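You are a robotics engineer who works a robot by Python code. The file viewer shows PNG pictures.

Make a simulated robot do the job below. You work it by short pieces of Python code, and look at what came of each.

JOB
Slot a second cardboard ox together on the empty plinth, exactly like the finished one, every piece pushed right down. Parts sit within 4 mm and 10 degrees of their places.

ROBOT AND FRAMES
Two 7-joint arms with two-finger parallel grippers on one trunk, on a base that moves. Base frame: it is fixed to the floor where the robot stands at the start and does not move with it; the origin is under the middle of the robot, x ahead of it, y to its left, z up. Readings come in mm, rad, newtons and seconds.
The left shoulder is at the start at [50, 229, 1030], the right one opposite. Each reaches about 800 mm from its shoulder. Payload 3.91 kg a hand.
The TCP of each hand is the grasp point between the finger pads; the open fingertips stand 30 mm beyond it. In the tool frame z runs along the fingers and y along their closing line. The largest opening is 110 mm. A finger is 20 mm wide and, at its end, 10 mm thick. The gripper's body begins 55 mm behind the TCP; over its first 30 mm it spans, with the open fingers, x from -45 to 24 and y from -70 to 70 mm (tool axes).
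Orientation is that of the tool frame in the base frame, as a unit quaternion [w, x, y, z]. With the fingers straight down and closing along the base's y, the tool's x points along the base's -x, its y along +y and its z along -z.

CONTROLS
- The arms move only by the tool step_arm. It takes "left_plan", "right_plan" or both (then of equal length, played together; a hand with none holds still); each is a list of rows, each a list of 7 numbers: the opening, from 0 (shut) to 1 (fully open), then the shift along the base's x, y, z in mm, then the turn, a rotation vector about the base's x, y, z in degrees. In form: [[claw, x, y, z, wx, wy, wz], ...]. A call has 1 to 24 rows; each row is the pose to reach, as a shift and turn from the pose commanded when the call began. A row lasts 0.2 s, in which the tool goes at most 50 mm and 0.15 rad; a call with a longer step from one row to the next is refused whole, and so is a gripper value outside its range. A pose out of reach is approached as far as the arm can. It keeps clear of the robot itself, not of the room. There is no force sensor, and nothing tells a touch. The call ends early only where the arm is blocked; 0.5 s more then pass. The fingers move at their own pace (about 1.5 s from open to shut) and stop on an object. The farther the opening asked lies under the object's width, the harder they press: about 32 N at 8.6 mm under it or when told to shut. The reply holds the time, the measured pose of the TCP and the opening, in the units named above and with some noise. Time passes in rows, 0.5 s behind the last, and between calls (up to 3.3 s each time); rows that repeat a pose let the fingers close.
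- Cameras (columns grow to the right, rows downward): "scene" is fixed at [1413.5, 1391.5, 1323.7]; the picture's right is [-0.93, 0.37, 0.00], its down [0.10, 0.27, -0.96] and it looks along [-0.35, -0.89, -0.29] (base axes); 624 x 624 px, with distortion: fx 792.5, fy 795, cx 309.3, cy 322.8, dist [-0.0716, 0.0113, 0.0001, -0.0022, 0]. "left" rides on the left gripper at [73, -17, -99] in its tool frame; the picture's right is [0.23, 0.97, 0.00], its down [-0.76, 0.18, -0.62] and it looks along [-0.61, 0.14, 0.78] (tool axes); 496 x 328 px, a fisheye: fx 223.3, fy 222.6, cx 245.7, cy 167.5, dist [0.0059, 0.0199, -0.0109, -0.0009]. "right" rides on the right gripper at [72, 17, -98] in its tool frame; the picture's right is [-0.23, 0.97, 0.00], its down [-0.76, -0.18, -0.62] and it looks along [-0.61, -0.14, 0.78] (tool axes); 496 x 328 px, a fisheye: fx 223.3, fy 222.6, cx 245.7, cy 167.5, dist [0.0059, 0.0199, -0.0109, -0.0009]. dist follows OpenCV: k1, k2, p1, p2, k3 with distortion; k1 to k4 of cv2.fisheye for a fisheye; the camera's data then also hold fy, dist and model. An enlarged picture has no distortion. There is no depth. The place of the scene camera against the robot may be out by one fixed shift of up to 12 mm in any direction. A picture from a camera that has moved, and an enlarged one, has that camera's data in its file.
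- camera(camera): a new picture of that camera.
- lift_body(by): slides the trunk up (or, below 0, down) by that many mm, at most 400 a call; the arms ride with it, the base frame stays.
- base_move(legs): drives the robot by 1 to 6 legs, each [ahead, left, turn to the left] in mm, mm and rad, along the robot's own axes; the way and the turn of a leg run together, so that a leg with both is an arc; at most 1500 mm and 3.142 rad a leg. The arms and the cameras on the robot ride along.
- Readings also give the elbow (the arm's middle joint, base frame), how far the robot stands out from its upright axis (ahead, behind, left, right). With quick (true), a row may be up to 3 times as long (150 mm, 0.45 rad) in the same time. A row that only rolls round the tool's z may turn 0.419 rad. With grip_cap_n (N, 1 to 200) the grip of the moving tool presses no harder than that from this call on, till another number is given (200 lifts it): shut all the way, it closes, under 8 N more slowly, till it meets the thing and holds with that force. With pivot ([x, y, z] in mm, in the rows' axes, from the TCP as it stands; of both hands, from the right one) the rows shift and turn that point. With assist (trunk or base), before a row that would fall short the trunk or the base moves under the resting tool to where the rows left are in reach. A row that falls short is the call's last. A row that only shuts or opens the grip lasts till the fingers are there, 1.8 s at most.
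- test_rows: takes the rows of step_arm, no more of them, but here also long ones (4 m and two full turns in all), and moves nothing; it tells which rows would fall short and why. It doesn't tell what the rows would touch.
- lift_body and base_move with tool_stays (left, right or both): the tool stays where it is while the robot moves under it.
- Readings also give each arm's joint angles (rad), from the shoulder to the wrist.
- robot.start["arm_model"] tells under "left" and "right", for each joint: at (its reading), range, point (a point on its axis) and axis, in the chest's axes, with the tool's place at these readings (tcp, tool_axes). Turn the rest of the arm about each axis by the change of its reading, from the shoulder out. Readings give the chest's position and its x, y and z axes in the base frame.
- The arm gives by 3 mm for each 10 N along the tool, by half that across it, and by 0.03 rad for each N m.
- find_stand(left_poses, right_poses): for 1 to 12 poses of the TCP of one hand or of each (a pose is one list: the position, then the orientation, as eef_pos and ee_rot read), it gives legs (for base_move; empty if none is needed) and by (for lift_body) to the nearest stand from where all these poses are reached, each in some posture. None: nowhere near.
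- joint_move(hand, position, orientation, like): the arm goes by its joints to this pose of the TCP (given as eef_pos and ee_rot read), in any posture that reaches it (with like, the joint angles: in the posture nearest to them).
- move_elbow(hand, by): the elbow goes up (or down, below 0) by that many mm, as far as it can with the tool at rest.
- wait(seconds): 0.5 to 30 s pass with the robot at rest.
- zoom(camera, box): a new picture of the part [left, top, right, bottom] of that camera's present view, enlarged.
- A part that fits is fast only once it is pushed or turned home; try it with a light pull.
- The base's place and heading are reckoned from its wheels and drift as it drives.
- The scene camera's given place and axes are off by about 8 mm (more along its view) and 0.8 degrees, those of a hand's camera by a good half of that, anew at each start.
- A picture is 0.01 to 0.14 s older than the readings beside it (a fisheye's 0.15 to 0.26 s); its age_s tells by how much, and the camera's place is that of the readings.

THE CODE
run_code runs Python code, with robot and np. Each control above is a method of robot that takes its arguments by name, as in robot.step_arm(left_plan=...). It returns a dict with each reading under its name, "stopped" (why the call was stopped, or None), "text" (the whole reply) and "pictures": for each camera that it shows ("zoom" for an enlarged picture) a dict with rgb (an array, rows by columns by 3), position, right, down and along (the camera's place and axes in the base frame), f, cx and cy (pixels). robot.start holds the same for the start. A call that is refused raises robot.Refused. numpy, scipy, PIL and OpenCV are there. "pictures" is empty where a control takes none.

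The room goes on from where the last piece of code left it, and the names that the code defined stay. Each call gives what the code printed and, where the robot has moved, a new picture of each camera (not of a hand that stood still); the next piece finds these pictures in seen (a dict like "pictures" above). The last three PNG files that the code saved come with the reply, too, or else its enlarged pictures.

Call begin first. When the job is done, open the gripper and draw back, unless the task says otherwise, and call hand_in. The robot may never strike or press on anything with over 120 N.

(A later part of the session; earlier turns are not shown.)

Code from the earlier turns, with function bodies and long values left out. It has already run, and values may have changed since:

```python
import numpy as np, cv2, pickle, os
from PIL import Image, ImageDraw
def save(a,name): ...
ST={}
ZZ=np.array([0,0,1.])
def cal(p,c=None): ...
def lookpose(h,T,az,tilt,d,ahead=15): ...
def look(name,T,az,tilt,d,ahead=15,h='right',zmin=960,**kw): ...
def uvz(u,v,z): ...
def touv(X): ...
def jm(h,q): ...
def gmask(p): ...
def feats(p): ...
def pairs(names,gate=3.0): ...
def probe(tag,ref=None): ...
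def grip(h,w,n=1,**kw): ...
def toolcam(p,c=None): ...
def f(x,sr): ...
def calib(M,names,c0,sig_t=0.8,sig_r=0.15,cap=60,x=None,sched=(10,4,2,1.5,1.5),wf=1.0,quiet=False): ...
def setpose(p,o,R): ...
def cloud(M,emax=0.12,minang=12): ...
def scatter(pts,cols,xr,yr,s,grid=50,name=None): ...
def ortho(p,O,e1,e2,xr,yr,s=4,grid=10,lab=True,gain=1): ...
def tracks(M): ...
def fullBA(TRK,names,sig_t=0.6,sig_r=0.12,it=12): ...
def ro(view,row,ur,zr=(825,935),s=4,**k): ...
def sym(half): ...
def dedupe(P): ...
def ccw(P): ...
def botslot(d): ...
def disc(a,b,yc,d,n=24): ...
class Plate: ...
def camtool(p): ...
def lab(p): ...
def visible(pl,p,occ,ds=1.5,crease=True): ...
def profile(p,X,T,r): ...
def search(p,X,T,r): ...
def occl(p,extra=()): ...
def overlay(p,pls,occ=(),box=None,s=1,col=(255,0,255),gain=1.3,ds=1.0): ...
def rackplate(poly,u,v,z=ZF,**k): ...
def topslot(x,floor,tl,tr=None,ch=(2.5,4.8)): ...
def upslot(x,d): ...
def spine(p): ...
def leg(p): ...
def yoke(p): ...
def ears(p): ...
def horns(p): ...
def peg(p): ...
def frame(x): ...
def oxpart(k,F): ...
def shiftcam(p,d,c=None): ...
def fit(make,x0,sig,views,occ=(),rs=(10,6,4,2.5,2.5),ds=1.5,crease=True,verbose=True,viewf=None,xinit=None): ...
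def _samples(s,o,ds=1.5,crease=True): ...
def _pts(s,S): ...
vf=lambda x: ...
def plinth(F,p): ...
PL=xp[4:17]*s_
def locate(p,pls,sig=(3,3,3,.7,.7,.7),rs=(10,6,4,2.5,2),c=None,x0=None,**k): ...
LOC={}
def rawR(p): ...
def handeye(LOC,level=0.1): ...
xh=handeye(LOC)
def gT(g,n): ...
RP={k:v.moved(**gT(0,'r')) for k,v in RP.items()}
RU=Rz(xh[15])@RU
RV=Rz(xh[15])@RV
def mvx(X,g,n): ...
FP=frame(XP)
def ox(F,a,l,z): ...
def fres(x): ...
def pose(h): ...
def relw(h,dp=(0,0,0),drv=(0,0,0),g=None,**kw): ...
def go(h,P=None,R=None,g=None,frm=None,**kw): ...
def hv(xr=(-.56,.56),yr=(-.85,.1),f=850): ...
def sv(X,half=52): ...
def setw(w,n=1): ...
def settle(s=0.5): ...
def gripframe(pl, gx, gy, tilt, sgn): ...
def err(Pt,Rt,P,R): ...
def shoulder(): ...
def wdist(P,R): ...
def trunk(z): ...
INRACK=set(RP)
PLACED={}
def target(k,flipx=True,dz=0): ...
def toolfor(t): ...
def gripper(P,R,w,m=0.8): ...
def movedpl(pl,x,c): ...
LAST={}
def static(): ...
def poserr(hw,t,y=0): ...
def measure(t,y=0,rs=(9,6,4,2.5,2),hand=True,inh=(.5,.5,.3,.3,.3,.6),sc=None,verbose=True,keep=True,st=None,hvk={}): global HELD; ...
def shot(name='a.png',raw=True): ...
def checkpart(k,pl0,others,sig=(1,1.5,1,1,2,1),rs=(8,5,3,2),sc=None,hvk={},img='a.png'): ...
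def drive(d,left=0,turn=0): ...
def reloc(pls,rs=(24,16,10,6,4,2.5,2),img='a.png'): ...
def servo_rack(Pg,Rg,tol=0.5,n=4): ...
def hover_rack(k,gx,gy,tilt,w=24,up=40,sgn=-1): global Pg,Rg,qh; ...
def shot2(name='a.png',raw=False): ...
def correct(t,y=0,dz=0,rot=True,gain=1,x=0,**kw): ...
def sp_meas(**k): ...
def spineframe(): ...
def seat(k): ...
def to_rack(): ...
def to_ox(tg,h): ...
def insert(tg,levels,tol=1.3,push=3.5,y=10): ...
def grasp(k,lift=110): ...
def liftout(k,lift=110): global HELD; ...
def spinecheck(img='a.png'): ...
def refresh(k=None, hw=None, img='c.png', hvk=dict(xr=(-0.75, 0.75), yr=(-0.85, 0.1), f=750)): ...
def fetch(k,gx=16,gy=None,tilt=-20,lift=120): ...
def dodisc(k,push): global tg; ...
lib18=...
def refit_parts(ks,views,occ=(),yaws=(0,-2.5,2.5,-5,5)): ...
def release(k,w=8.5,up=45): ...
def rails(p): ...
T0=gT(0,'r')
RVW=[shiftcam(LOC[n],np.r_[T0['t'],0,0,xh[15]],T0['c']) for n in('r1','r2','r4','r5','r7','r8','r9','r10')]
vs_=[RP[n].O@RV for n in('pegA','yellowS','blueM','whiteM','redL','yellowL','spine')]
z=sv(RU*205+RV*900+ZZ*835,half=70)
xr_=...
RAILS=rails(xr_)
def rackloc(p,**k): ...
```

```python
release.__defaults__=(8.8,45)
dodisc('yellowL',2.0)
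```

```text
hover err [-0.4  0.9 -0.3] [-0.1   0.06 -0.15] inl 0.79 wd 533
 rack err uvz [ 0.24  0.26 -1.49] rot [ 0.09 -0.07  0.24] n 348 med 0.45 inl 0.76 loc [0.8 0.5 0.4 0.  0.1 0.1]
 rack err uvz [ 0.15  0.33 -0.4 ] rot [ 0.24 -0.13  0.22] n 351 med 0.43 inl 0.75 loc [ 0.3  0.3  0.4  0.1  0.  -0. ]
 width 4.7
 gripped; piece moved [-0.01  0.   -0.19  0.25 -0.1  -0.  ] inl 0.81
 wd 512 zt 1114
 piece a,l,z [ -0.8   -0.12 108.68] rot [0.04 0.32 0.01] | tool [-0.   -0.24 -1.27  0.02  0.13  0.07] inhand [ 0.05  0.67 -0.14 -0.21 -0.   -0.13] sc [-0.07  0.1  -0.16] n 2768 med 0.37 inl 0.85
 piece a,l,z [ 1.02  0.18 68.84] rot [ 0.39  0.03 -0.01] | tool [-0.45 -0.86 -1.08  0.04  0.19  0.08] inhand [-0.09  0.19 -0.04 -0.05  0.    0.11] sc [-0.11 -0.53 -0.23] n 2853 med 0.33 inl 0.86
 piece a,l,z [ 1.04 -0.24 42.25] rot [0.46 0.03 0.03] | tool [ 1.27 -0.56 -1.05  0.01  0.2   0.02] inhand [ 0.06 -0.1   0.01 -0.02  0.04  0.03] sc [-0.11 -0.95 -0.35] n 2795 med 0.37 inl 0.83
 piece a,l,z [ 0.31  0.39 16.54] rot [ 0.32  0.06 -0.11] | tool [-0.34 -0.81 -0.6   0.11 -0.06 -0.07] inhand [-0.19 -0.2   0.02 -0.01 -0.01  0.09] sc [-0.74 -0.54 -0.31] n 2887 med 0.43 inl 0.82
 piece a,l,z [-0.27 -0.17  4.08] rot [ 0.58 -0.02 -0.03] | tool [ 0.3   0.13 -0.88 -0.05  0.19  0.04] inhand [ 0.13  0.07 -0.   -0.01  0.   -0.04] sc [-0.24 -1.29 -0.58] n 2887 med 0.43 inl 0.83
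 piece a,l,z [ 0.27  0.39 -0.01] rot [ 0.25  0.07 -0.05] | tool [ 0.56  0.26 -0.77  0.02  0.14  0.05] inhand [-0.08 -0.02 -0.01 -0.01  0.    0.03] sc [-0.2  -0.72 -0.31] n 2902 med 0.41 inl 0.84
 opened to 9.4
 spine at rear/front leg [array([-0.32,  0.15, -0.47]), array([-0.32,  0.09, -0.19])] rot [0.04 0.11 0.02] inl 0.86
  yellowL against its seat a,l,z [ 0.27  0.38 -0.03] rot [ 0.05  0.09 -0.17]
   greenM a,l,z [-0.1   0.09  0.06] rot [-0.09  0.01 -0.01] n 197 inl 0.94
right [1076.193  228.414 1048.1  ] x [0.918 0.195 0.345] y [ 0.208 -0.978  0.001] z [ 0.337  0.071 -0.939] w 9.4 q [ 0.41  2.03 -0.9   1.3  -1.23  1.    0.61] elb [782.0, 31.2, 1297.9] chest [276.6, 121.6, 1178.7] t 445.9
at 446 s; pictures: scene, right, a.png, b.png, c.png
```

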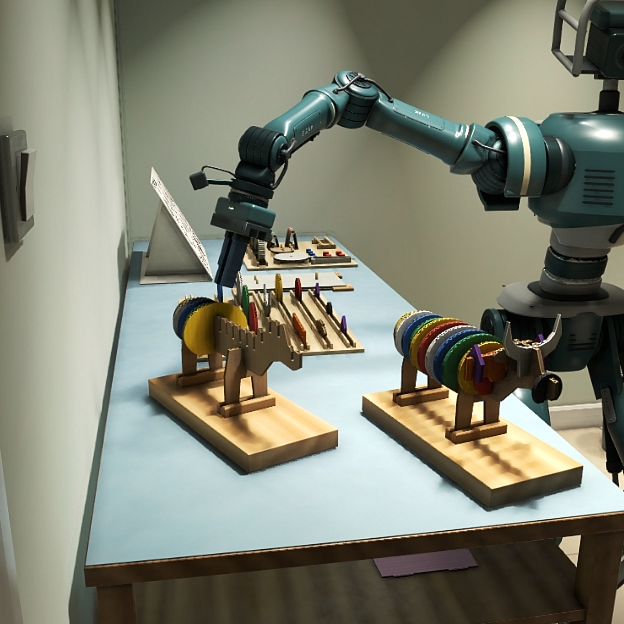

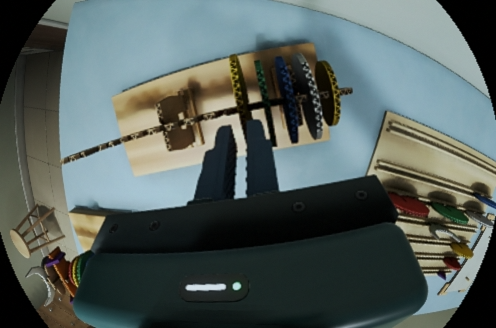

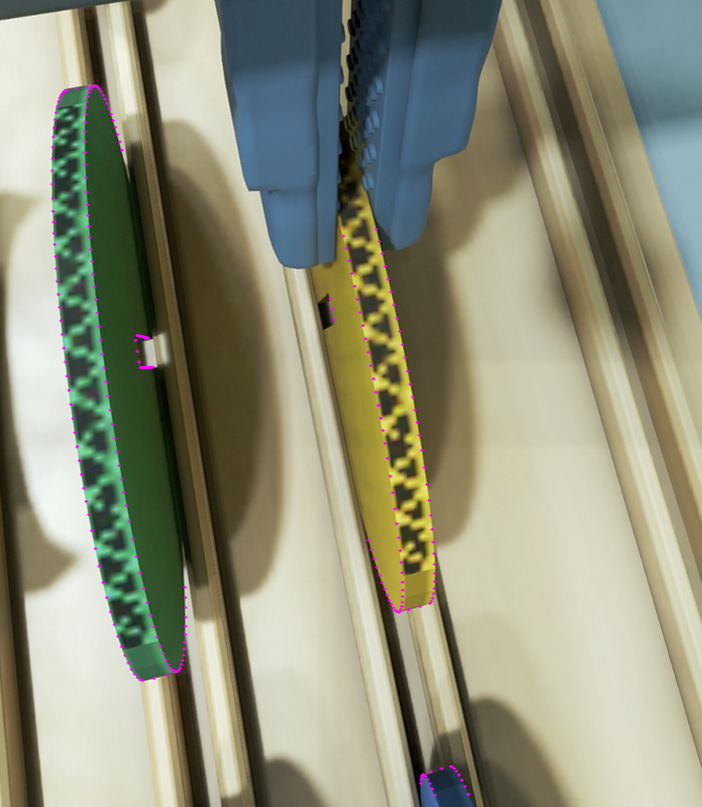

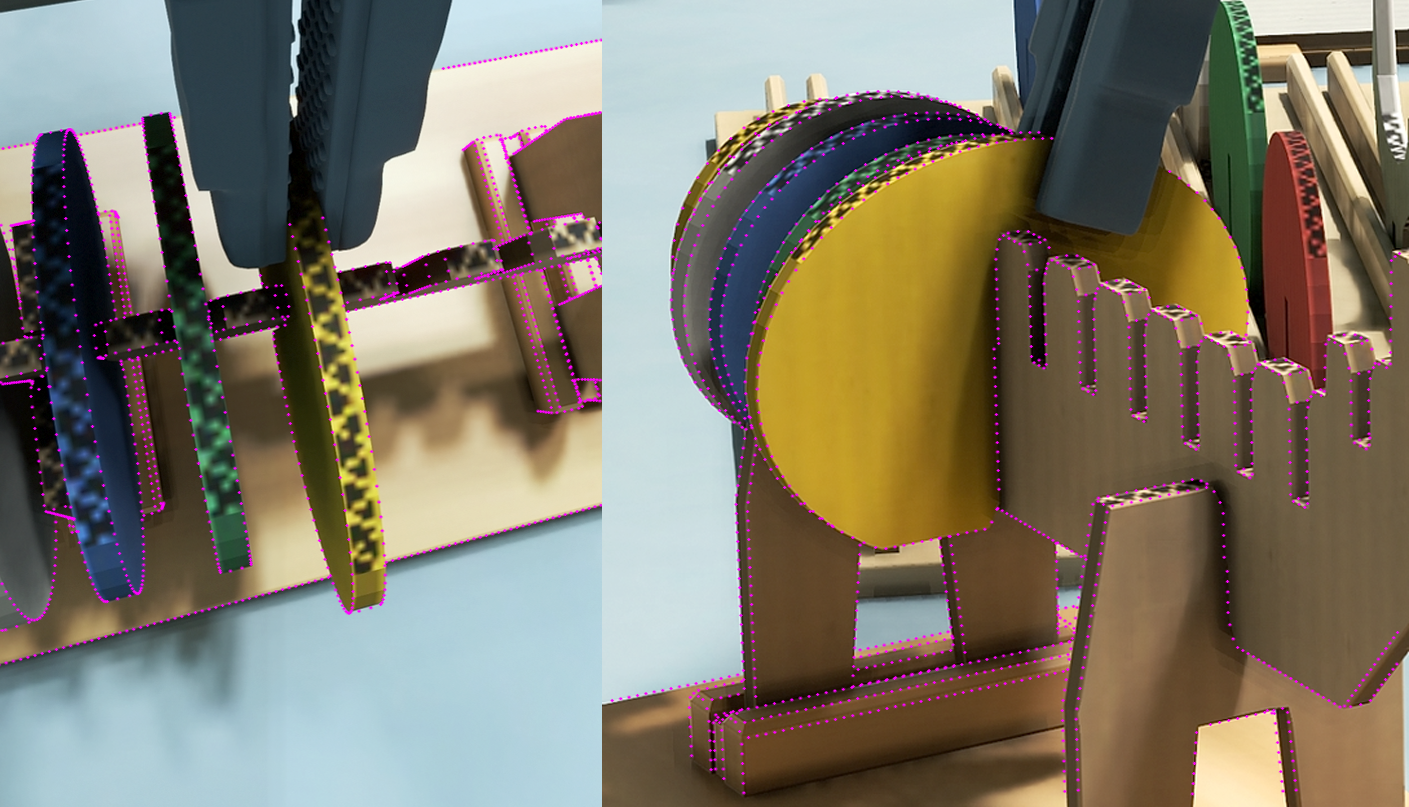

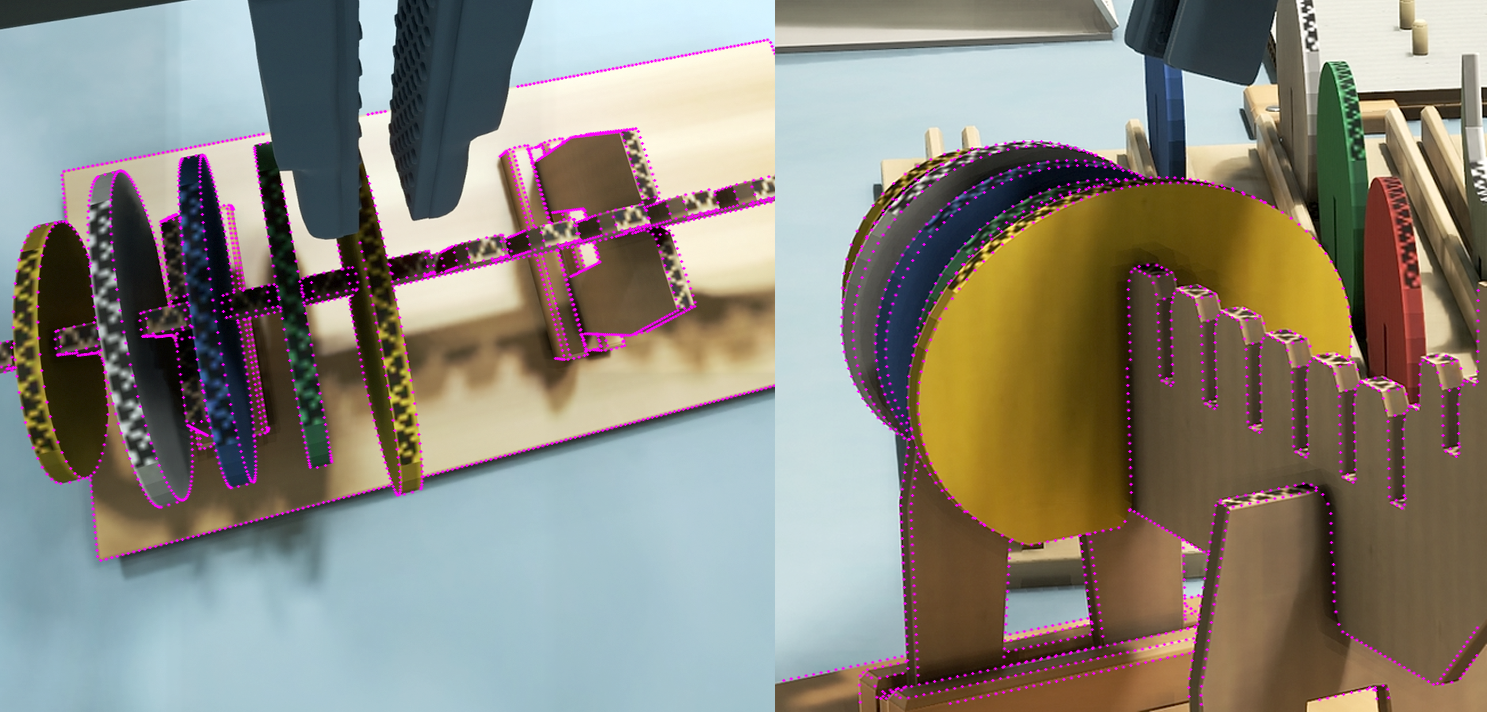

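```python
QUIET=True
def save(a,name):
    if QUIET and name in('a.png','b.png'): name=name[0]+'.jpg'
    Image.fromarray(np.asarray(a,np.uint8)).save(name)
dodisc('redL',2.0)
```

```text
hover err [-0.7  0.2  0.2] [ 0.03 -0.08  0.22] inl 0.89 wd 472
 rack err uvz [ 0.51  1.09 -1.85] rot [ 0.14  0.1  -0.11] n 303 med 0.42 inl 0.90 loc [ 1.  -0.  -0.   0.  -0.   0.1]
 rack err uvz [-0.14 -0.19 -0.04] rot [ 0.1   0.14 -0.1 ] n 282 med 0.38 inl 0.89 loc [-0.  -0.2 -0.3 -0.  -0.   0. ]
 width 5.0
 gripped; piece moved [-0.01  0.   -0.09  0.07  0.08 -0.  ] inl 0.92
 wd 513 zt 1114
 piece a,l,z [ -0.46   1.17 106.7 ] rot [-0.24  0.31  0.21] | tool [ 0.91 -0.98 -0.74  0.03  0.17  0.06] inhand [-0.1   0.19 -0.02 -0.24  0.13  0.02] sc [ 0.19 -0.06 -0.21] n 2849 med 0.36 inl 0.87
 piece a,l,z [ 1.6  -1.37 69.13] rot [0.23 0.26 0.25] | tool [ 0.9  -0.61 -1.03  0.03  0.14  0.08] inhand [-0.08 -0.06 -0.01 -0.04  0.03  0.06] sc [ 0.11 -0.47 -0.33] n 2871 med 0.35 inl 0.86
 piece a,l,z [ 0.68  0.1  69.14] rot [0.21 0.27 0.27] | tool [ 1.21 -0.63 -0.99  0.05  0.23  0.02] inhand [-0.03 -0.02 -0.   -0.    0.   -0.02] sc [ 0.1  -0.5  -0.34] n 2911 med 0.35 inl 0.87
 piece a,l,z [-0.32 -0.91 42.18] rot [0.21 0.17 0.35] | tool [ 0.62  1.19 -0.91 -0.1   0.16  0.13] inhand [ 0.05 -0.04 -0.03 -0.02  0.07  0.02] sc [-0.31  0.66 -0.57] n 2711 med 0.39 inl 0.85
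 piece a,l,z [-0.1  -0.11 17.12] rot [0.15 0.24 0.33] | tool [ 0.21  0.25 -1.69  0.    0.2   0.12] inhand [ 0.09 -0.07  0.01 -0.   -0.01 -0.08] sc [-0.17 -0.1  -0.47] n 2878 med 0.36 inl 0.84
 piece a,l,z [-0.07 -0.19  4.18] rot [0.1  0.26 0.36] | tool [ 0.05  0.38 -0.54  0.1   0.2   0.03] inhand [ 0.05 -0.11  0.01  0.02  0.02  0.03] sc [-0.18 -0.09 -0.29] n 2996 med 0.38 inl 0.86
 piece a,l,z [-0.03  0.01 -0.01] rot [-0.05 -0.13  0.29] | tool [ 1.13 -0.65 -0.13 -0.02  0.23  0.08] inhand [-0.16 -0.37  0.01  0.02  0.04 -0.05] sc [-0.1  -1.08 -0.45] n 2776 med 0.43 inl 0.84
 opened to 9.7
 spine at rear/front leg [array([-0.08,  0.12, -0.49]), array([-0.08,  0.01, -0.18])] rot [0.   0.12 0.04] inl 0.86
  redL against its seat a,l,z [-0.18 -0.16 -0.07] rot [0.07 0.09 0.25]
   yellowL a,l,z [ 0.09  0.45 -0.2 ] rot [ 0.08 -0.13  0.01] n 380 inl 0.87
right [1070.294  249.514 1049.4  ] x [0.917 0.201 0.344] y [ 0.214 -0.977  0.002] z [ 0.337  0.072 -0.939] w 9.7 q [ 0.36  2.01 -0.82  1.31 -1.27  1.02  0.66] elb [786.3, 40.9, 1299.4] chest [277.6, 121.7, 1180.3] t 488.6
at 489 s; pictures: scene, right, c.png
```

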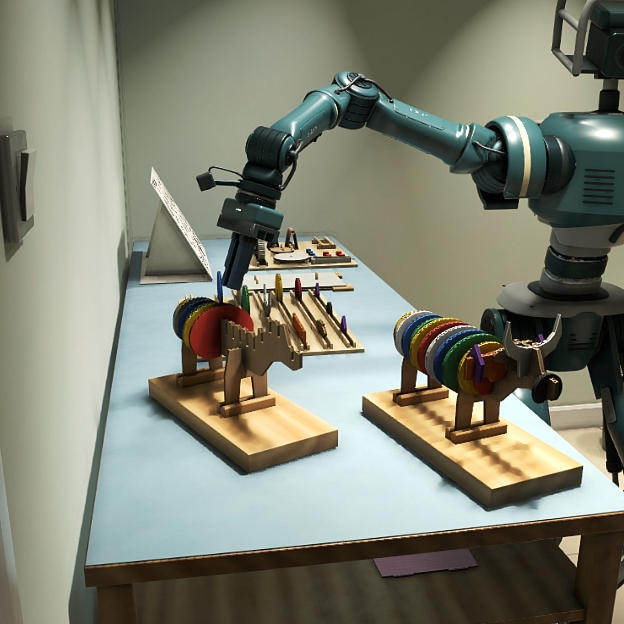

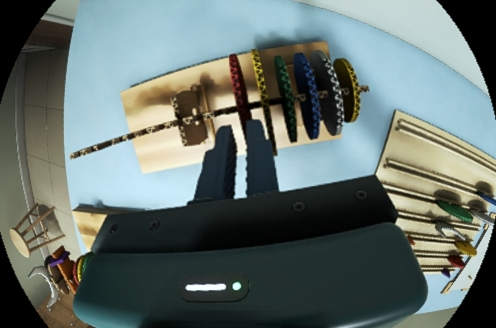

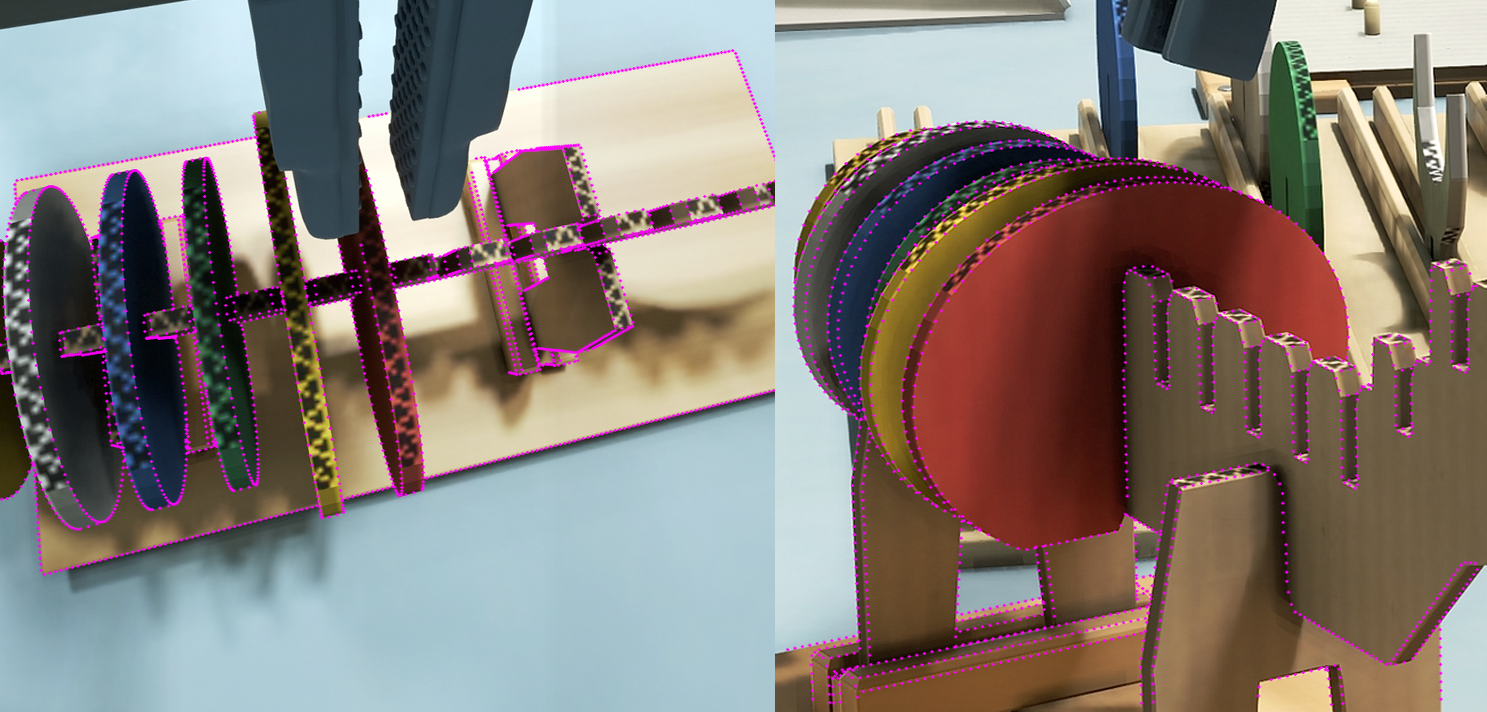

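```python
release.__defaults__=(8.5,45)
dodisc('whiteL',2.0)
```

```text
hover err [-1.3 -0.6 -1.1] [ 0.    0.3  -0.07] inl 0.80 wd 546
 rack err uvz [ 0.15 -0.69  0.47] rot [ 0.47  0.13 -0.03] n 246 med 0.36 inl 0.81 loc [-0.2  0.1  0.2 -0.1 -0.2  0. ]
 rack err uvz [ 0.07  0.35 -0.01] rot [ 0.02  0.4  -0.03] n 256 med 0.36 inl 0.79 loc [ 0.7  0.7  0.7  0.  -0.1 -0. ]
 width 4.7
 gripped; piece moved [-0.08  0.01 -0.14 -0.06  0.17 -0.02] inl 0.86
 wd 513 zt 1114
 piece a,l,z [ -0.03   0.55 109.13] rot [-0.09  0.07 -0.02] | tool [ 0.61 -0.25 -0.04  0.07  0.22  0.1 ] inhand [ 0.19  0.56 -0.06 -0.09  0.05 -0.01] sc [ 0.07 -0.23 -0.24] n 2892 med 0.33 inl 0.89
 piece a,l,z [-0.06 -1.28 68.83] rot [-0.05  0.11 -0.09] | tool [ 1.6  -1.06 -0.37  0.06  0.19  0.03] inhand [-0.19 -0.19  0.02 -0.03 -0.    0.05] sc [ 0.02 -0.59 -0.32] n 2900 med 0.29 inl 0.89
 piece a,l,z [ 0.03  0.55 42.41] rot [-0.01  0.11 -0.13] | tool [ 0.43 -1.   -0.6  -0.02  0.19  0.01] inhand [-0.07  0.07  0.04 -0.03 -0.06  0.02] sc [ 0.02 -0.29 -0.32] n 2816 med 0.32 inl 0.88
 piece a,l,z [-0.22 -0.15 16.33] rot [ 0.07  0.17 -0.1 ] | tool [-0.34  0.58 -0.    0.16  0.08  0.02] inhand [-0.02  0.02 -0.04 -0.04  0.    0.13] sc [-0.34  0.83 -0.3 ] n 2860 med 0.44 inl 0.79
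 piece a,l,z [-0.14 -0.08  3.8 ] rot [ 0.19  0.21 -0.19] | tool [ 1.16 -0.47 -0.51  0.07  0.31 -0.13] inhand [-0.07 -0.2  -0.09 -0.05  0.08 -0.1 ] sc [ 0.1  -0.81 -0.59] n 2852 med 0.52 inl 0.79
 piece a,l,z [-0.27  0.12  0.05] rot [-0.09  0.1  -0.09] | tool [ 1.1   0.66 -0.35 -0.06  0.3   0.04] inhand [-0.11  0.15 -0.04  0.01  0.02 -0.12] sc [ 0.21 -0.92 -0.5 ] n 2726 med 0.55 inl 0.75
 opened to 7.7
 spine at rear/front leg [array([-0.11,  0.44, -0.51]), array([-0.11, -0.06, -0.19])] rot [0.11 0.13 0.2 ] inl 0.86
  whiteL against its seat a,l,z [-0.09  0.28 -0.06] rot [0.12 0.06 0.2 ]
   redL a,l,z [-0.26 -0.16 -0.24] rot [ 0.16 -0.14  0.44] n 340 inl 0.85
right [1065.894  268.114 1050.   ] x [0.921 0.192 0.339] y [ 0.207 -0.978 -0.008] z [ 0.33   0.078 -0.941] w 7.7 q [ 0.33  1.98 -0.74  1.3  -1.31  1.06  0.7 ] elb [793.4, 46.6, 1288.6] chest [277.1, 121.5, 1179.8] t 532.0
at 532 s; pictures: scene, right, c.png
```

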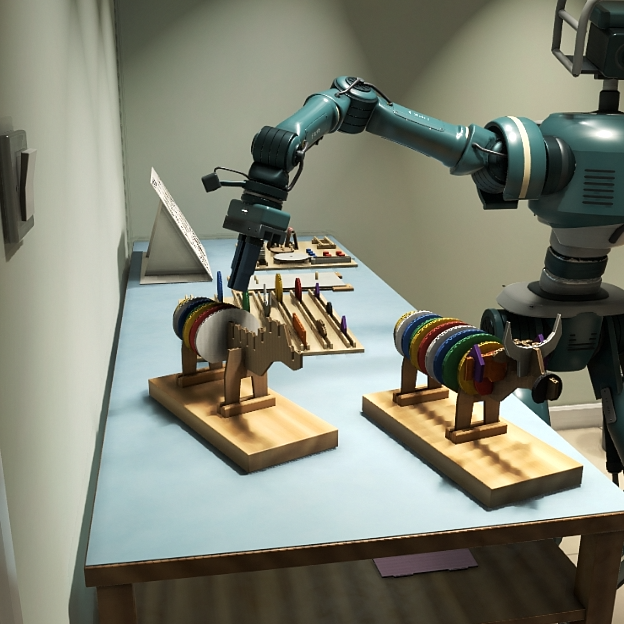

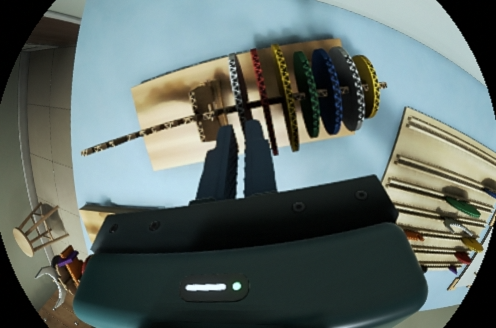

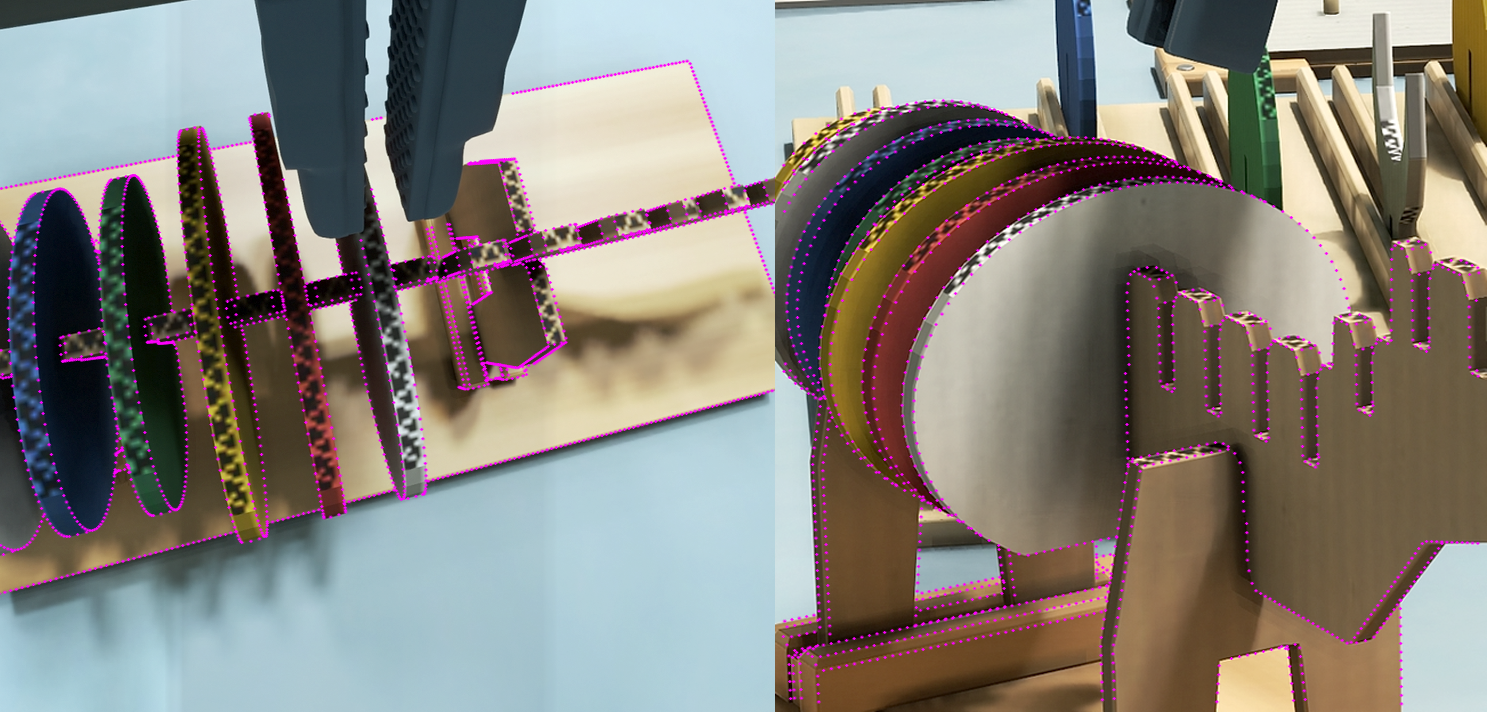

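```python
dodisc('blueL',2.0)
```

```text
hover err [-0.7 -0.7 -0.7] [ 0.32  0.04 -0.04] inl 0.82 wd 585
 rack err uvz [-0.16 -0.02 -0.86] rot [0.36 0.06 0.07] n 109 med 0.26 inl 0.75 loc [ 0.4 -0.5 -0.2 -0.1 -0.1  0.1]
 width 4.7
 gripped; piece moved [ 0.02 -0.01 -0.22 -0.08  0.14  0.  ] inl 0.74
 wd 517 zt 1115
 piece a,l,z [ -0.13   3.87 108.59] rot [ 0.32 -0.18 -0.24] | tool [ 0.48 -0.29 -0.85  0.07  0.32  0.11] inhand [ 0.2   0.21 -0.03 -0.02 -0.02 -0.12] sc [ 0.36 -0.18 -0.33] n 2772 med 0.34 inl 0.90
 piece a,l,z [-0.48 -2.48 67.96] rot [ 0.09  0.2  -0.23] | tool [ 1.3  -0.02 -0.91  0.08  0.36  0.03] inhand [-0.16 -0.19  0.02  0.01  0.03  0.06] sc [ 0.41 -0.17 -0.24] n 2599 med 0.32 inl 0.87
 piece a,l,z [ 1.05 -2.17 68.42] rot [-0.02 -0.09  0.26] | tool [ 0.53  0.24 -0.96 -0.28 -0.06  0.01] inhand [-0.06  0.21 -0.08 -0.04  0.06  0.19] sc [ 0.42 -0.17 -0.26] n 1696 med 0.38 inl 0.80
 piece a,l,z [-1.13  0.37 67.88] rot [ 0.15  0.2  -0.21] | tool [ 1.73 -0.68 -0.45  0.01  0.31  0.04] inhand [-0.04 -0.3   0.08  0.02 -0.04 -0.12] sc [ 0.39 -0.05 -0.28] n 2648 med 0.30 inl 0.88
 piece a,l,z [-1.05  0.27 42.02] rot [ 0.04  0.22 -0.22] | tool [ 0.59 -0.25 -0.61 -0.    0.26  0.09] inhand [ 0.06 -0.11  0.04 -0.02 -0.03 -0.07] sc [ 0.32  0.21 -0.14] n 2639 med 0.36 inl 0.85
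 piece a,l,z [ 0.19 -0.18 17.23] rot [ 0.07  0.23 -0.26] | tool [ 1.09 -1.17 -0.98 -0.01  0.34  0.01] inhand [ 0.01 -0.12 -0.04 -0.02  0.02 -0.12] sc [ 0.6  -0.41 -0.35] n 2719 med 0.37 inl 0.85
 piece a,l,z [ 0.17 -0.12  3.19] rot [ 0.06  0.23 -0.18] | tool [ 1.23 -0.77 -0.16  0.06  0.3   0.15] inhand [ 0.01  0.01 -0.02  0.    0.03  0.08] sc [ 0.5   0.02 -0.15] n 2785 med 0.33 inl 0.85
 piece a,l,z [ 0.08  0.08 -0.11] rot [-0.08  0.21 -0.19] | tool [ 1.17  0.15  0.53 -0.07  0.53  0.  ] inhand [ 0.07  0.05 -0.04 -0.    0.03 -0.11] sc [ 0.3  -0.6  -0.53] n 2730 med 0.40 inl 0.82
 opened to 7.7
 spine at rear/front leg [array([ 0.29,  0.19, -0.49]), array([ 0.29,  0.1 , -0.15])] rot [0.08 0.14 0.03] inl 0.86
  blueL against its seat a,l,z [-0.06 -0.06 -0.25] rot [0.09 0.04 0.3 ]
   whiteL a,l,z [-0.15  0.23 -0.11] rot [0.33 0.04 0.52] n 378 inl 0.82
right [1061.295  288.614 1050.9  ] x [0.921 0.193 0.339] y [ 0.207 -0.978 -0.004] z [ 0.331  0.074 -0.941] w 7.7 q [ 0.24  1.96 -0.62  1.29 -1.33  1.08  0.75] elb [796.9, 60.5, 1288.4] chest [276.5, 121.7, 1178.2] t 576.8
at 577 s; pictures: scene, right, c.png
```

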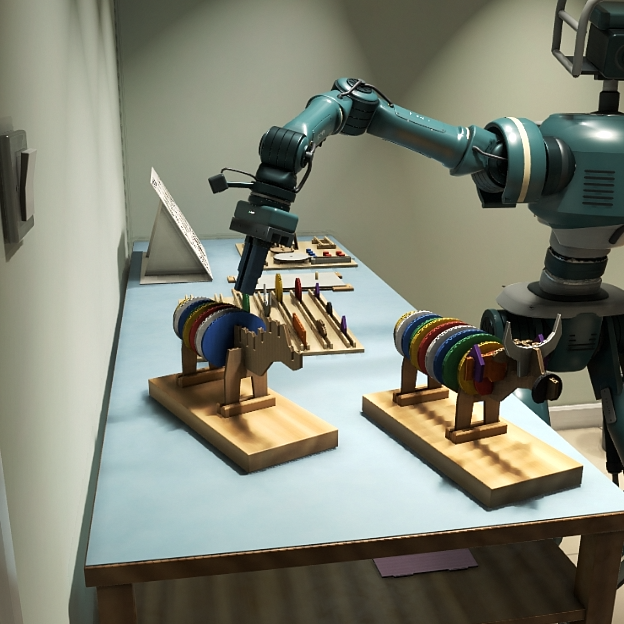

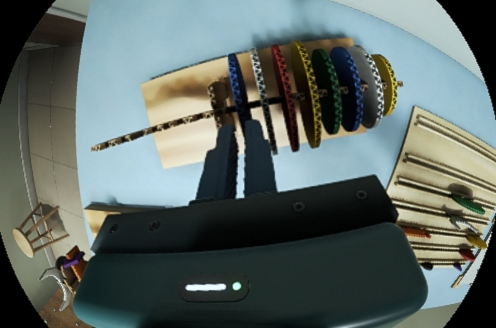

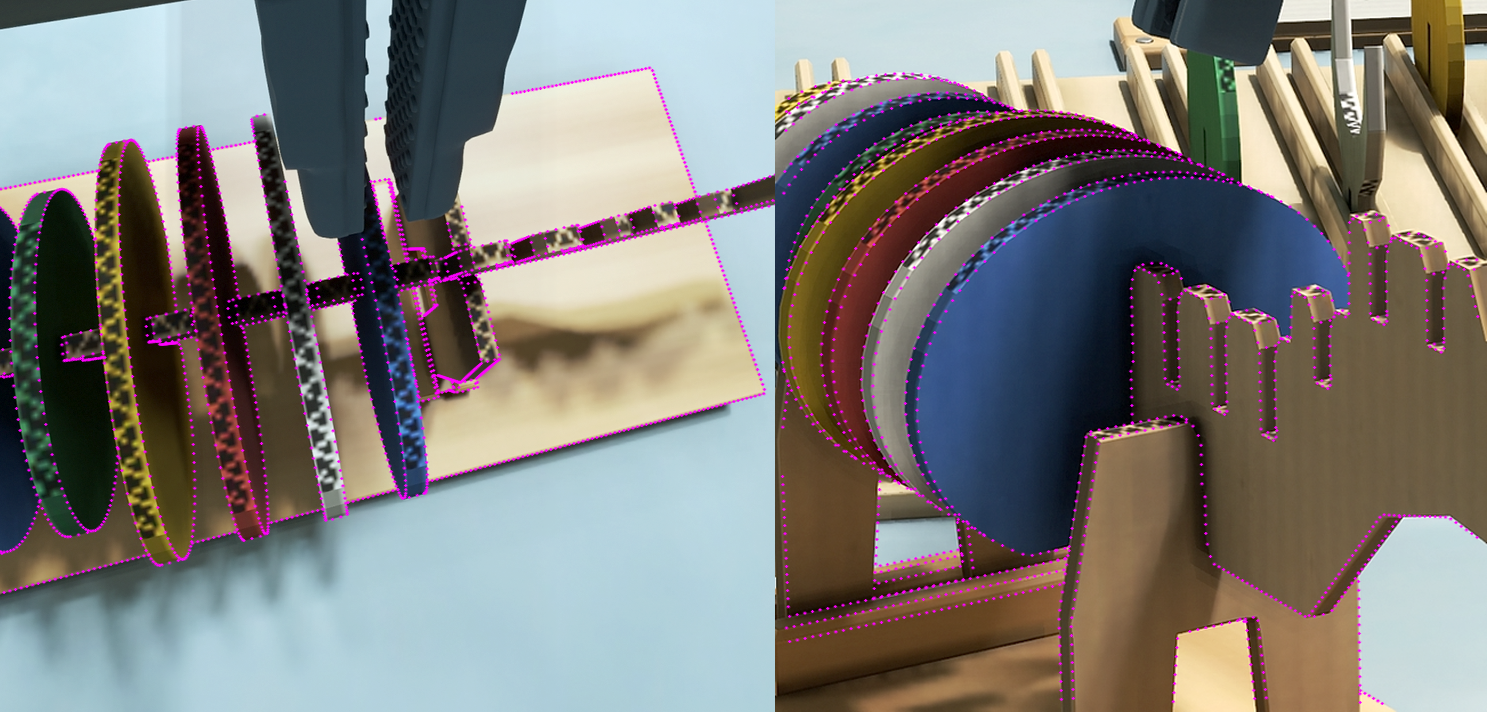

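```python
dodisc('greenL',2.0)
```

```text
hover err [ 0.   0.1 -0.7] [ 0.13 -0.1   0.05] inl 0.77 wd 489
 rack err uvz [-0.31 -0.07  0.32] rot [ 0.11 -0.    0.01] n 252 med 0.47 inl 0.75 loc [-0.5  0.3  0.2 -0.   0.   0.1]
 width 4.7
 gripped; piece moved [-0.02  0.   -0.19  0.17  0.03 -0.  ] inl 0.88
 wd 517 zt 1112
 piece a,l,z [  1.12   0.03 108.95] rot [0.2  0.   0.34] | tool [ 1.78 -0.85 -1.03  0.09  0.28  0.08] inhand [ 0.03  0.03 -0.04 -0.19  0.29 -0.04] sc [ 0.3   0.09 -0.22] n 2800 med 0.36 inl 0.87
 piece a,l,z [-0.49 -0.24 68.23] rot [0.02 0.13 0.06] | tool [ 1.11 -0.49 -1.07 -0.02  0.25  0.01] inhand [-0.01 -0.12 -0.04  0.07  0.08 -0.  ] sc [ 0.28 -0.1  -0.23] n 2573 med 0.33 inl 0.88
 piece a,l,z [-0.02 -0.75 42.35] rot [-0.06  0.25  0.07] | tool [ 0.84 -0.72 -0.2   0.07  0.31  0.02] inhand [ 0.05 -0.09  0.01 -0.08  0.01 -0.07] sc [ 0.27 -0.27 -0.23] n 2536 med 0.34 inl 0.87
 piece a,l,z [-0.09 -0.08 16.95] rot [-0.16  0.24  0.18] | tool [ 1.05 -0.97 -0.68  0.2   0.07  0.14] inhand [-0.07 -0.04 -0.02 -0.03  0.02  0.08] sc [-0.1  -0.09 -0.13] n 2537 med 0.42 inl 0.85
 piece a,l,z [0.17 0.19 3.95] rot [-0.04  0.29  0.16] | tool [-0.06 -0.68 -1.03  0.03  0.08  0.2 ] inhand [-0.03  0.03 -0.04 -0.01  0.03  0.04] sc [ 0.19  0.28 -0.02] n 2650 med 0.40 inl 0.87
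 piece a,l,z [1.16 0.23 0.07] rot [-0.92  0.12  0.03] | tool [ 0.18 -0.49 -1.01 -0.   -0.1   0.03] inhand [-0.17  0.17 -0.02 -0.03 -0.08 -0.32] sc [0.71 0.35 0.06] n 2021 med 0.49 inl 0.77
 opened to 7.5
 spine at rear/front leg [array([ 0.3 ,  0.02, -0.49]), array([ 0.3 ,  0.19, -0.15])] rot [ 0.03  0.13 -0.07] inl 0.86
  greenL against its seat a,l,z [ 0.15  0.14 -0.15] rot [ 0.25  0.03 -0.02]
   blueL a,l,z [-0.18 -0.03 -0.33] rot [ 0.1  -0.2   0.42] n 381 inl 0.86
right [1058.796  311.514 1048.5  ] x [0.918 0.194 0.347] y [ 0.209 -0.978 -0.005] z [ 0.338  0.077 -0.938] w 7.5 q [ 0.1   1.96 -0.5   1.28 -1.33  1.07  0.79] elb [796.9, 75.7, 1289.1] chest [276.6, 121.7, 1180.4] t 616.8
at 617 s; pictures: scene, right, c.png
```

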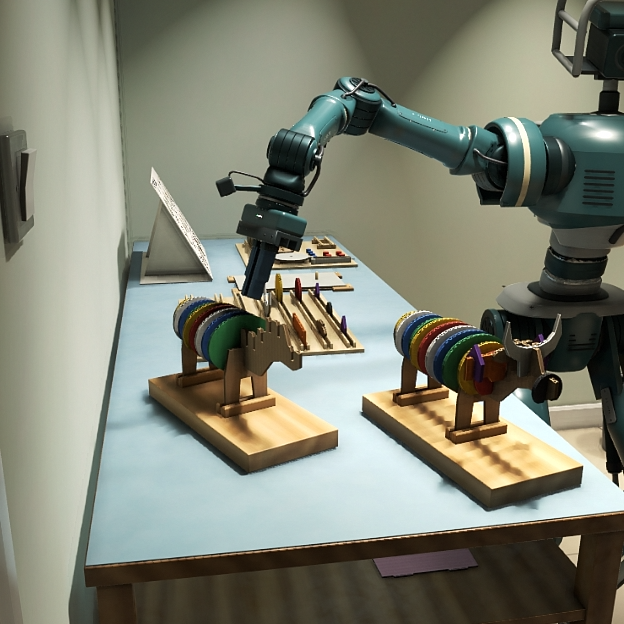

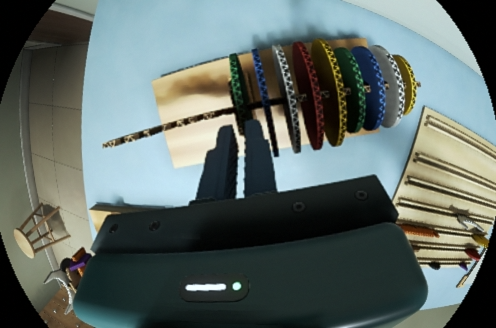

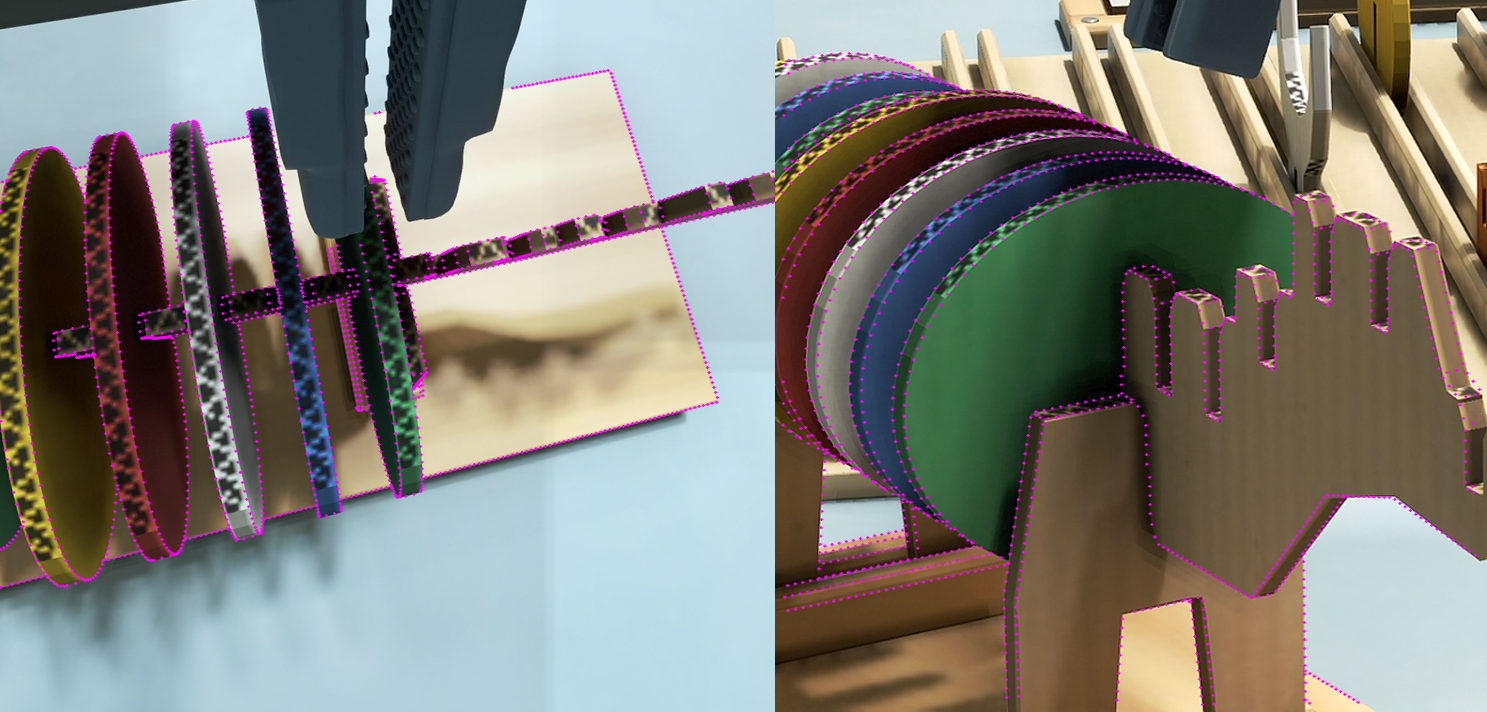

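```python
release.__defaults__=(8.7,50)
dodisc('yellowM',0.3)
```

```text
hover err [-0.3 -1.  -1.1] [ 0.36  0.18 -0.14] inl 0.93 wd 470
 rack err uvz [-1.05 -0.51  0.65] rot [-0.19  0.05  0.16] n 180 med 0.20 inl 0.96 loc [ 0.3  1.3 -0.3  0.1 -0.   0.1]
 rack err uvz [-0.01  0.26 -0.46] rot [-0.2   0.06  0.19] n 185 med 0.22 inl 0.96 loc [-0.4 -0.3 -0.5 -0.  -0.   0. ]
 width 5.0
 gripped; piece moved [-0.04  0.   -0.23 -0.12 -0.03 -0.01] inl 0.92
 wd 520 zt 1104
 piece a,l,z [ -0.99  -0.37 103.22] rot [0.46 0.3  0.17] | tool [ 1.61 -0.47 -1.06  0.09  0.24  0.11] inhand [-0.    0.33 -0.09  0.09 -0.12  0.15] sc [ 0.1  -0.05 -0.25] n 2865 med 0.33 inl 0.88
 piece a,l,z [-0.71  0.74 64.84] rot [ 0.11 -0.    0.14] | tool [ 0.6  -0.28 -1.09 -0.01  0.17  0.05] inhand [-0.02  0.08  0.02 -0.01 -0.02  0.09] sc [ 0.13 -0.13 -0.2 ] n 2642 med 0.33 inl 0.88
 piece a,l,z [-0.4  -0.5  36.44] rot [ 0.22 -0.    0.15] | tool [ 0.57 -0.58 -1.16  0.01  0.23  0.06] inhand [-0.07 -0.1   0.01 -0.01  0.02  0.11] sc [ 0.04 -0.28 -0.24] n 2624 med 0.34 inl 0.87
 piece a,l,z [ 0.08  0.09 17.75] rot [0.1  0.03 0.21] | tool [ 0.62 -0.63 -0.54 -0.03  0.24  0.13] inhand [-0.01 -0.14 -0.03 -0.    0.06 -0.09] sc [ 0.19  0.03 -0.11] n 2606 med 0.32 inl 0.87
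 piece a,l,z [-0.22  0.12  4.84] rot [0.03 0.02 0.25] | tool [ 1.16 -0.72 -0.94 -0.04  0.13  0.05] inhand [ 0.05  0.02 -0.03 -0.01  0.03 -0.05] sc [ 0.21  0.27 -0.05] n 2641 med 0.31 inl 0.89
 piece a,l,z [ 0.09  0.29 -0.24] rot [-0.05  0.06  0.25] | tool [ 0.92 -0.2   0.18  0.02  0.23  0.02] inhand [-0.02 -0.09 -0.01 -0.    0.02 -0.05] sc [ 0.3   0.13 -0.06] n 2603 med 0.38 inl 0.88
 opened to 9.6
 spine at rear/front leg [array([ 0.3 , -0.04, -0.53]), array([ 0.3 ,  0.21, -0.18])] rot [ 0.03  0.14 -0.1 ] inl 0.87
  yellowM against its seat a,l,z [ 0.    0.17 -0.17] rot [0.08 0.01 0.27]
   greenL a,l,z [ 0.02  0.19 -0.17] rot [ 0.43 -0.12  0.2 ] n 405 inl 0.89
right [1053.396  332.215 1049.2  ] x [0.918 0.197 0.344] y [ 0.21  -0.978  0.001] z [ 0.337  0.071 -0.939] w 9.6 q [-0.08  2.   -0.39  1.26 -1.25  1.03  0.8 ] elb [795.1, 94.7, 1299.6] chest [276.6, 122.7, 1180.0] t 660.0
at 660 s; pictures: scene, right, c.png
```

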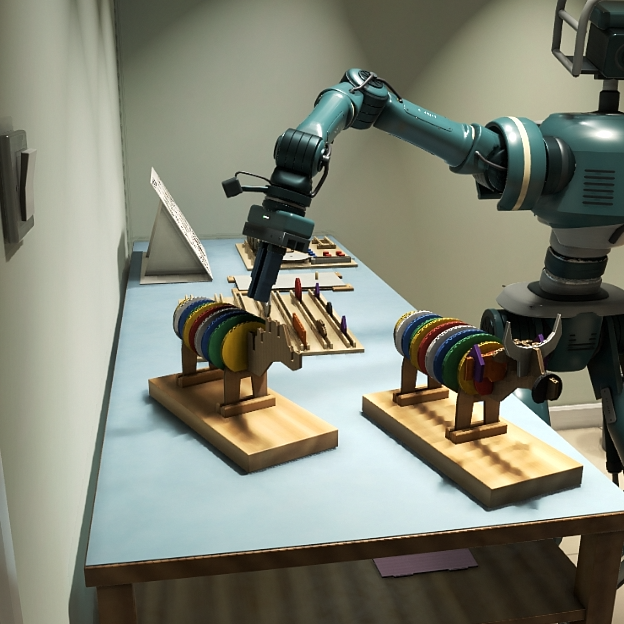

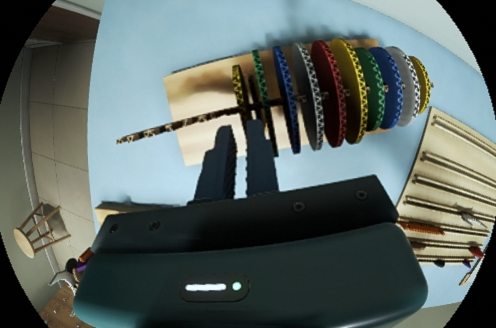

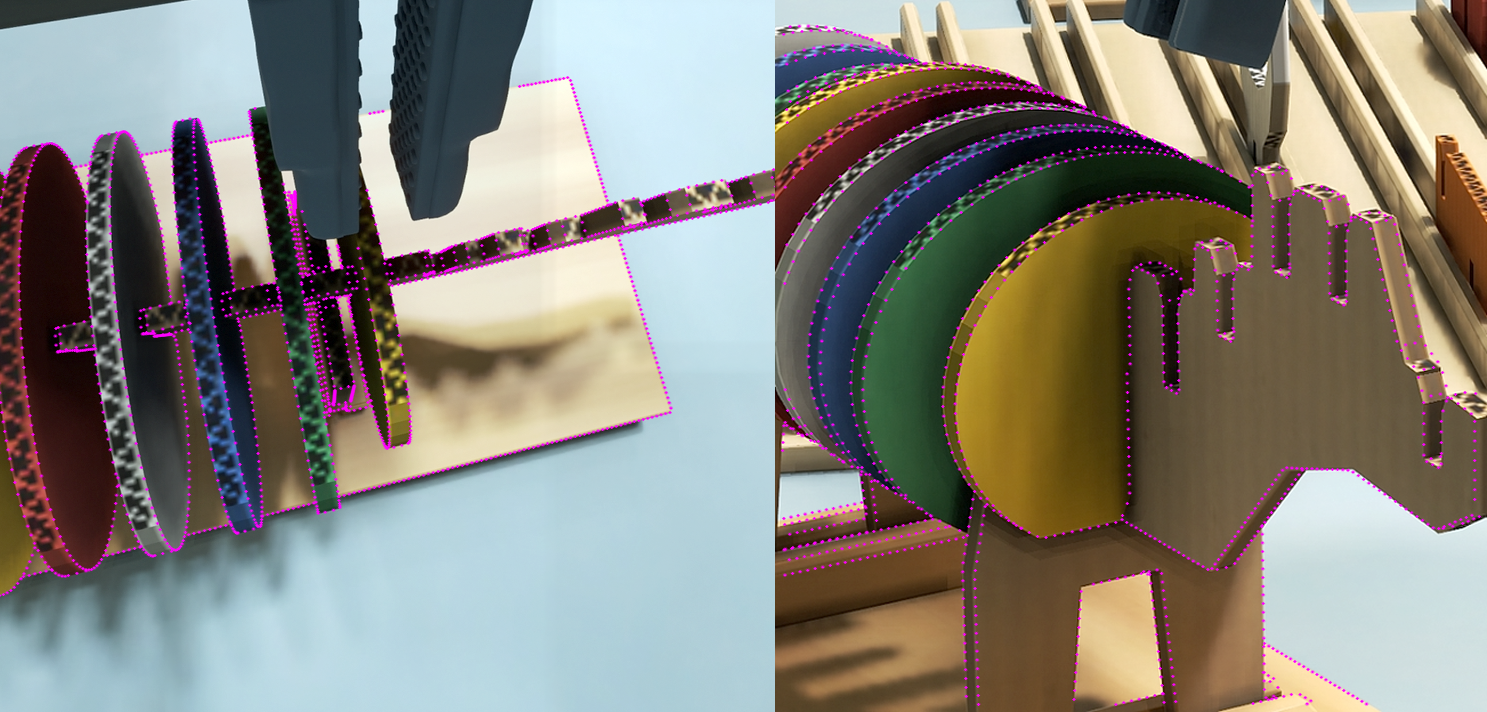

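```python
dodisc('redS',0.0)
```

```text
hover err [ 1.  -1.3 -0.8] [-0.05 -0.08  0.21] inl 0.87 wd 439
 rack err uvz [ 0.59 -0.33 -1.91] rot [-0.19  0.06 -0.39] n 125 med 0.18 inl 0.85 loc [-0.   0.8  0.9  0.1  0.   0. ]
 rack err uvz [-0.36 -0.34  0.1 ] rot [-0.13 -0.04  0.11] n 124 med 0.21 inl 0.87 loc [ 0.2  0.1  0.3  0.  -0.   0.1]
 width 4.8
 gripped; piece moved [-0.02  0.01  0.14  0.25 -0.19 -0.  ] inl 0.89
 wd 522 zt 1091
 piece a,l,z [-1.5   0.51 96.94] rot [ 0.34  0.04 -0.22] | tool [ 0.37 -0.04 -1.36  0.08  0.2   0.12] inhand [ 0.01 -0.16  0.08  0.2  -0.15  0.13] sc [ 0.17  0.04 -0.17] n 2570 med 0.31 inl 0.89
 piece a,l,z [ 0.39  0.78 57.51] rot [ 0.02 -0.3   0.15] | tool [ 0.57 -0.65 -0.06 -0.01  0.11  0.04] inhand [-0.02 -0.26  0.08  0.03 -0.07  0.1 ] sc [ 0.13 -0.07 -0.17] n 2431 med 0.31 inl 0.88
 piece a,l,z [ 0.95 -0.23 32.57] rot [ 0.06 -0.32  0.13] | tool [ 0.8  -0.51 -1.09  0.02  0.18  0.05] inhand [-0.06 -0.04  0.02 -0.   -0.02  0.01] sc [ 0.11 -0.23 -0.2 ] n 2408 med 0.31 inl 0.87
 piece a,l,z [-0.    0.2  16.99] rot [-0.12 -0.26  0.18] | tool [ 0.47 -0.61 -0.47  0.08  0.16  0.07] inhand [ 0.    0.01 -0.01 -0.   -0.   -0.07] sc [ 0.21  0.21 -0.03] n 2430 med 0.31 inl 0.88
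 piece a,l,z [ 1.48 -0.64  4.72] rot [-0.82 -0.53  0.15] | tool [-0.14 -0.23 -0.41 -0.14 -0.42  0.02] inhand [ 0.19  0.54 -0.09 -0.02 -0.01 -0.3 ] sc [0.16 0.59 0.04] n 1678 med 0.41 inl 0.81
 piece a,l,z [-0.47 -0.17  0.05] rot [-0.3  -0.27  0.19] | tool [ 0.62 -0.02 -0.84  0.02  0.13  0.06] inhand [ 0.07 -0.17  0.03  0.01  0.02  0.16] sc [ 0.14  0.36 -0.07] n 2442 med 0.39 inl 0.84
 opened to 9.7
 spine at rear/front leg [array([ 0.33, -0.43, -0.57]), array([ 0.33,  0.23, -0.22])] rot [-0.03  0.14 -0.26] inl 0.86
  redS against its seat a,l,z [-0.35 -0.33 -0.03] rot [0.03 0.07 0.27]
   yellowM a,l,z [-0.25  0.13 -0.14] rot [ 0.27 -0.19  2.66] n 401 inl 0.96
right [1048.597  351.815 1043.3  ] x [0.916 0.202 0.347] y [ 0.217 -0.976 -0.004] z [ 0.338  0.079 -0.938] w 9.7 q [-0.26  2.08 -0.36  1.25 -1.11  0.94  0.79] elb [791.2, 124.1, 1315.5] chest [276.0, 122.1, 1179.1] t 702.9
at 703 s; pictures: scene, right, c.png
```

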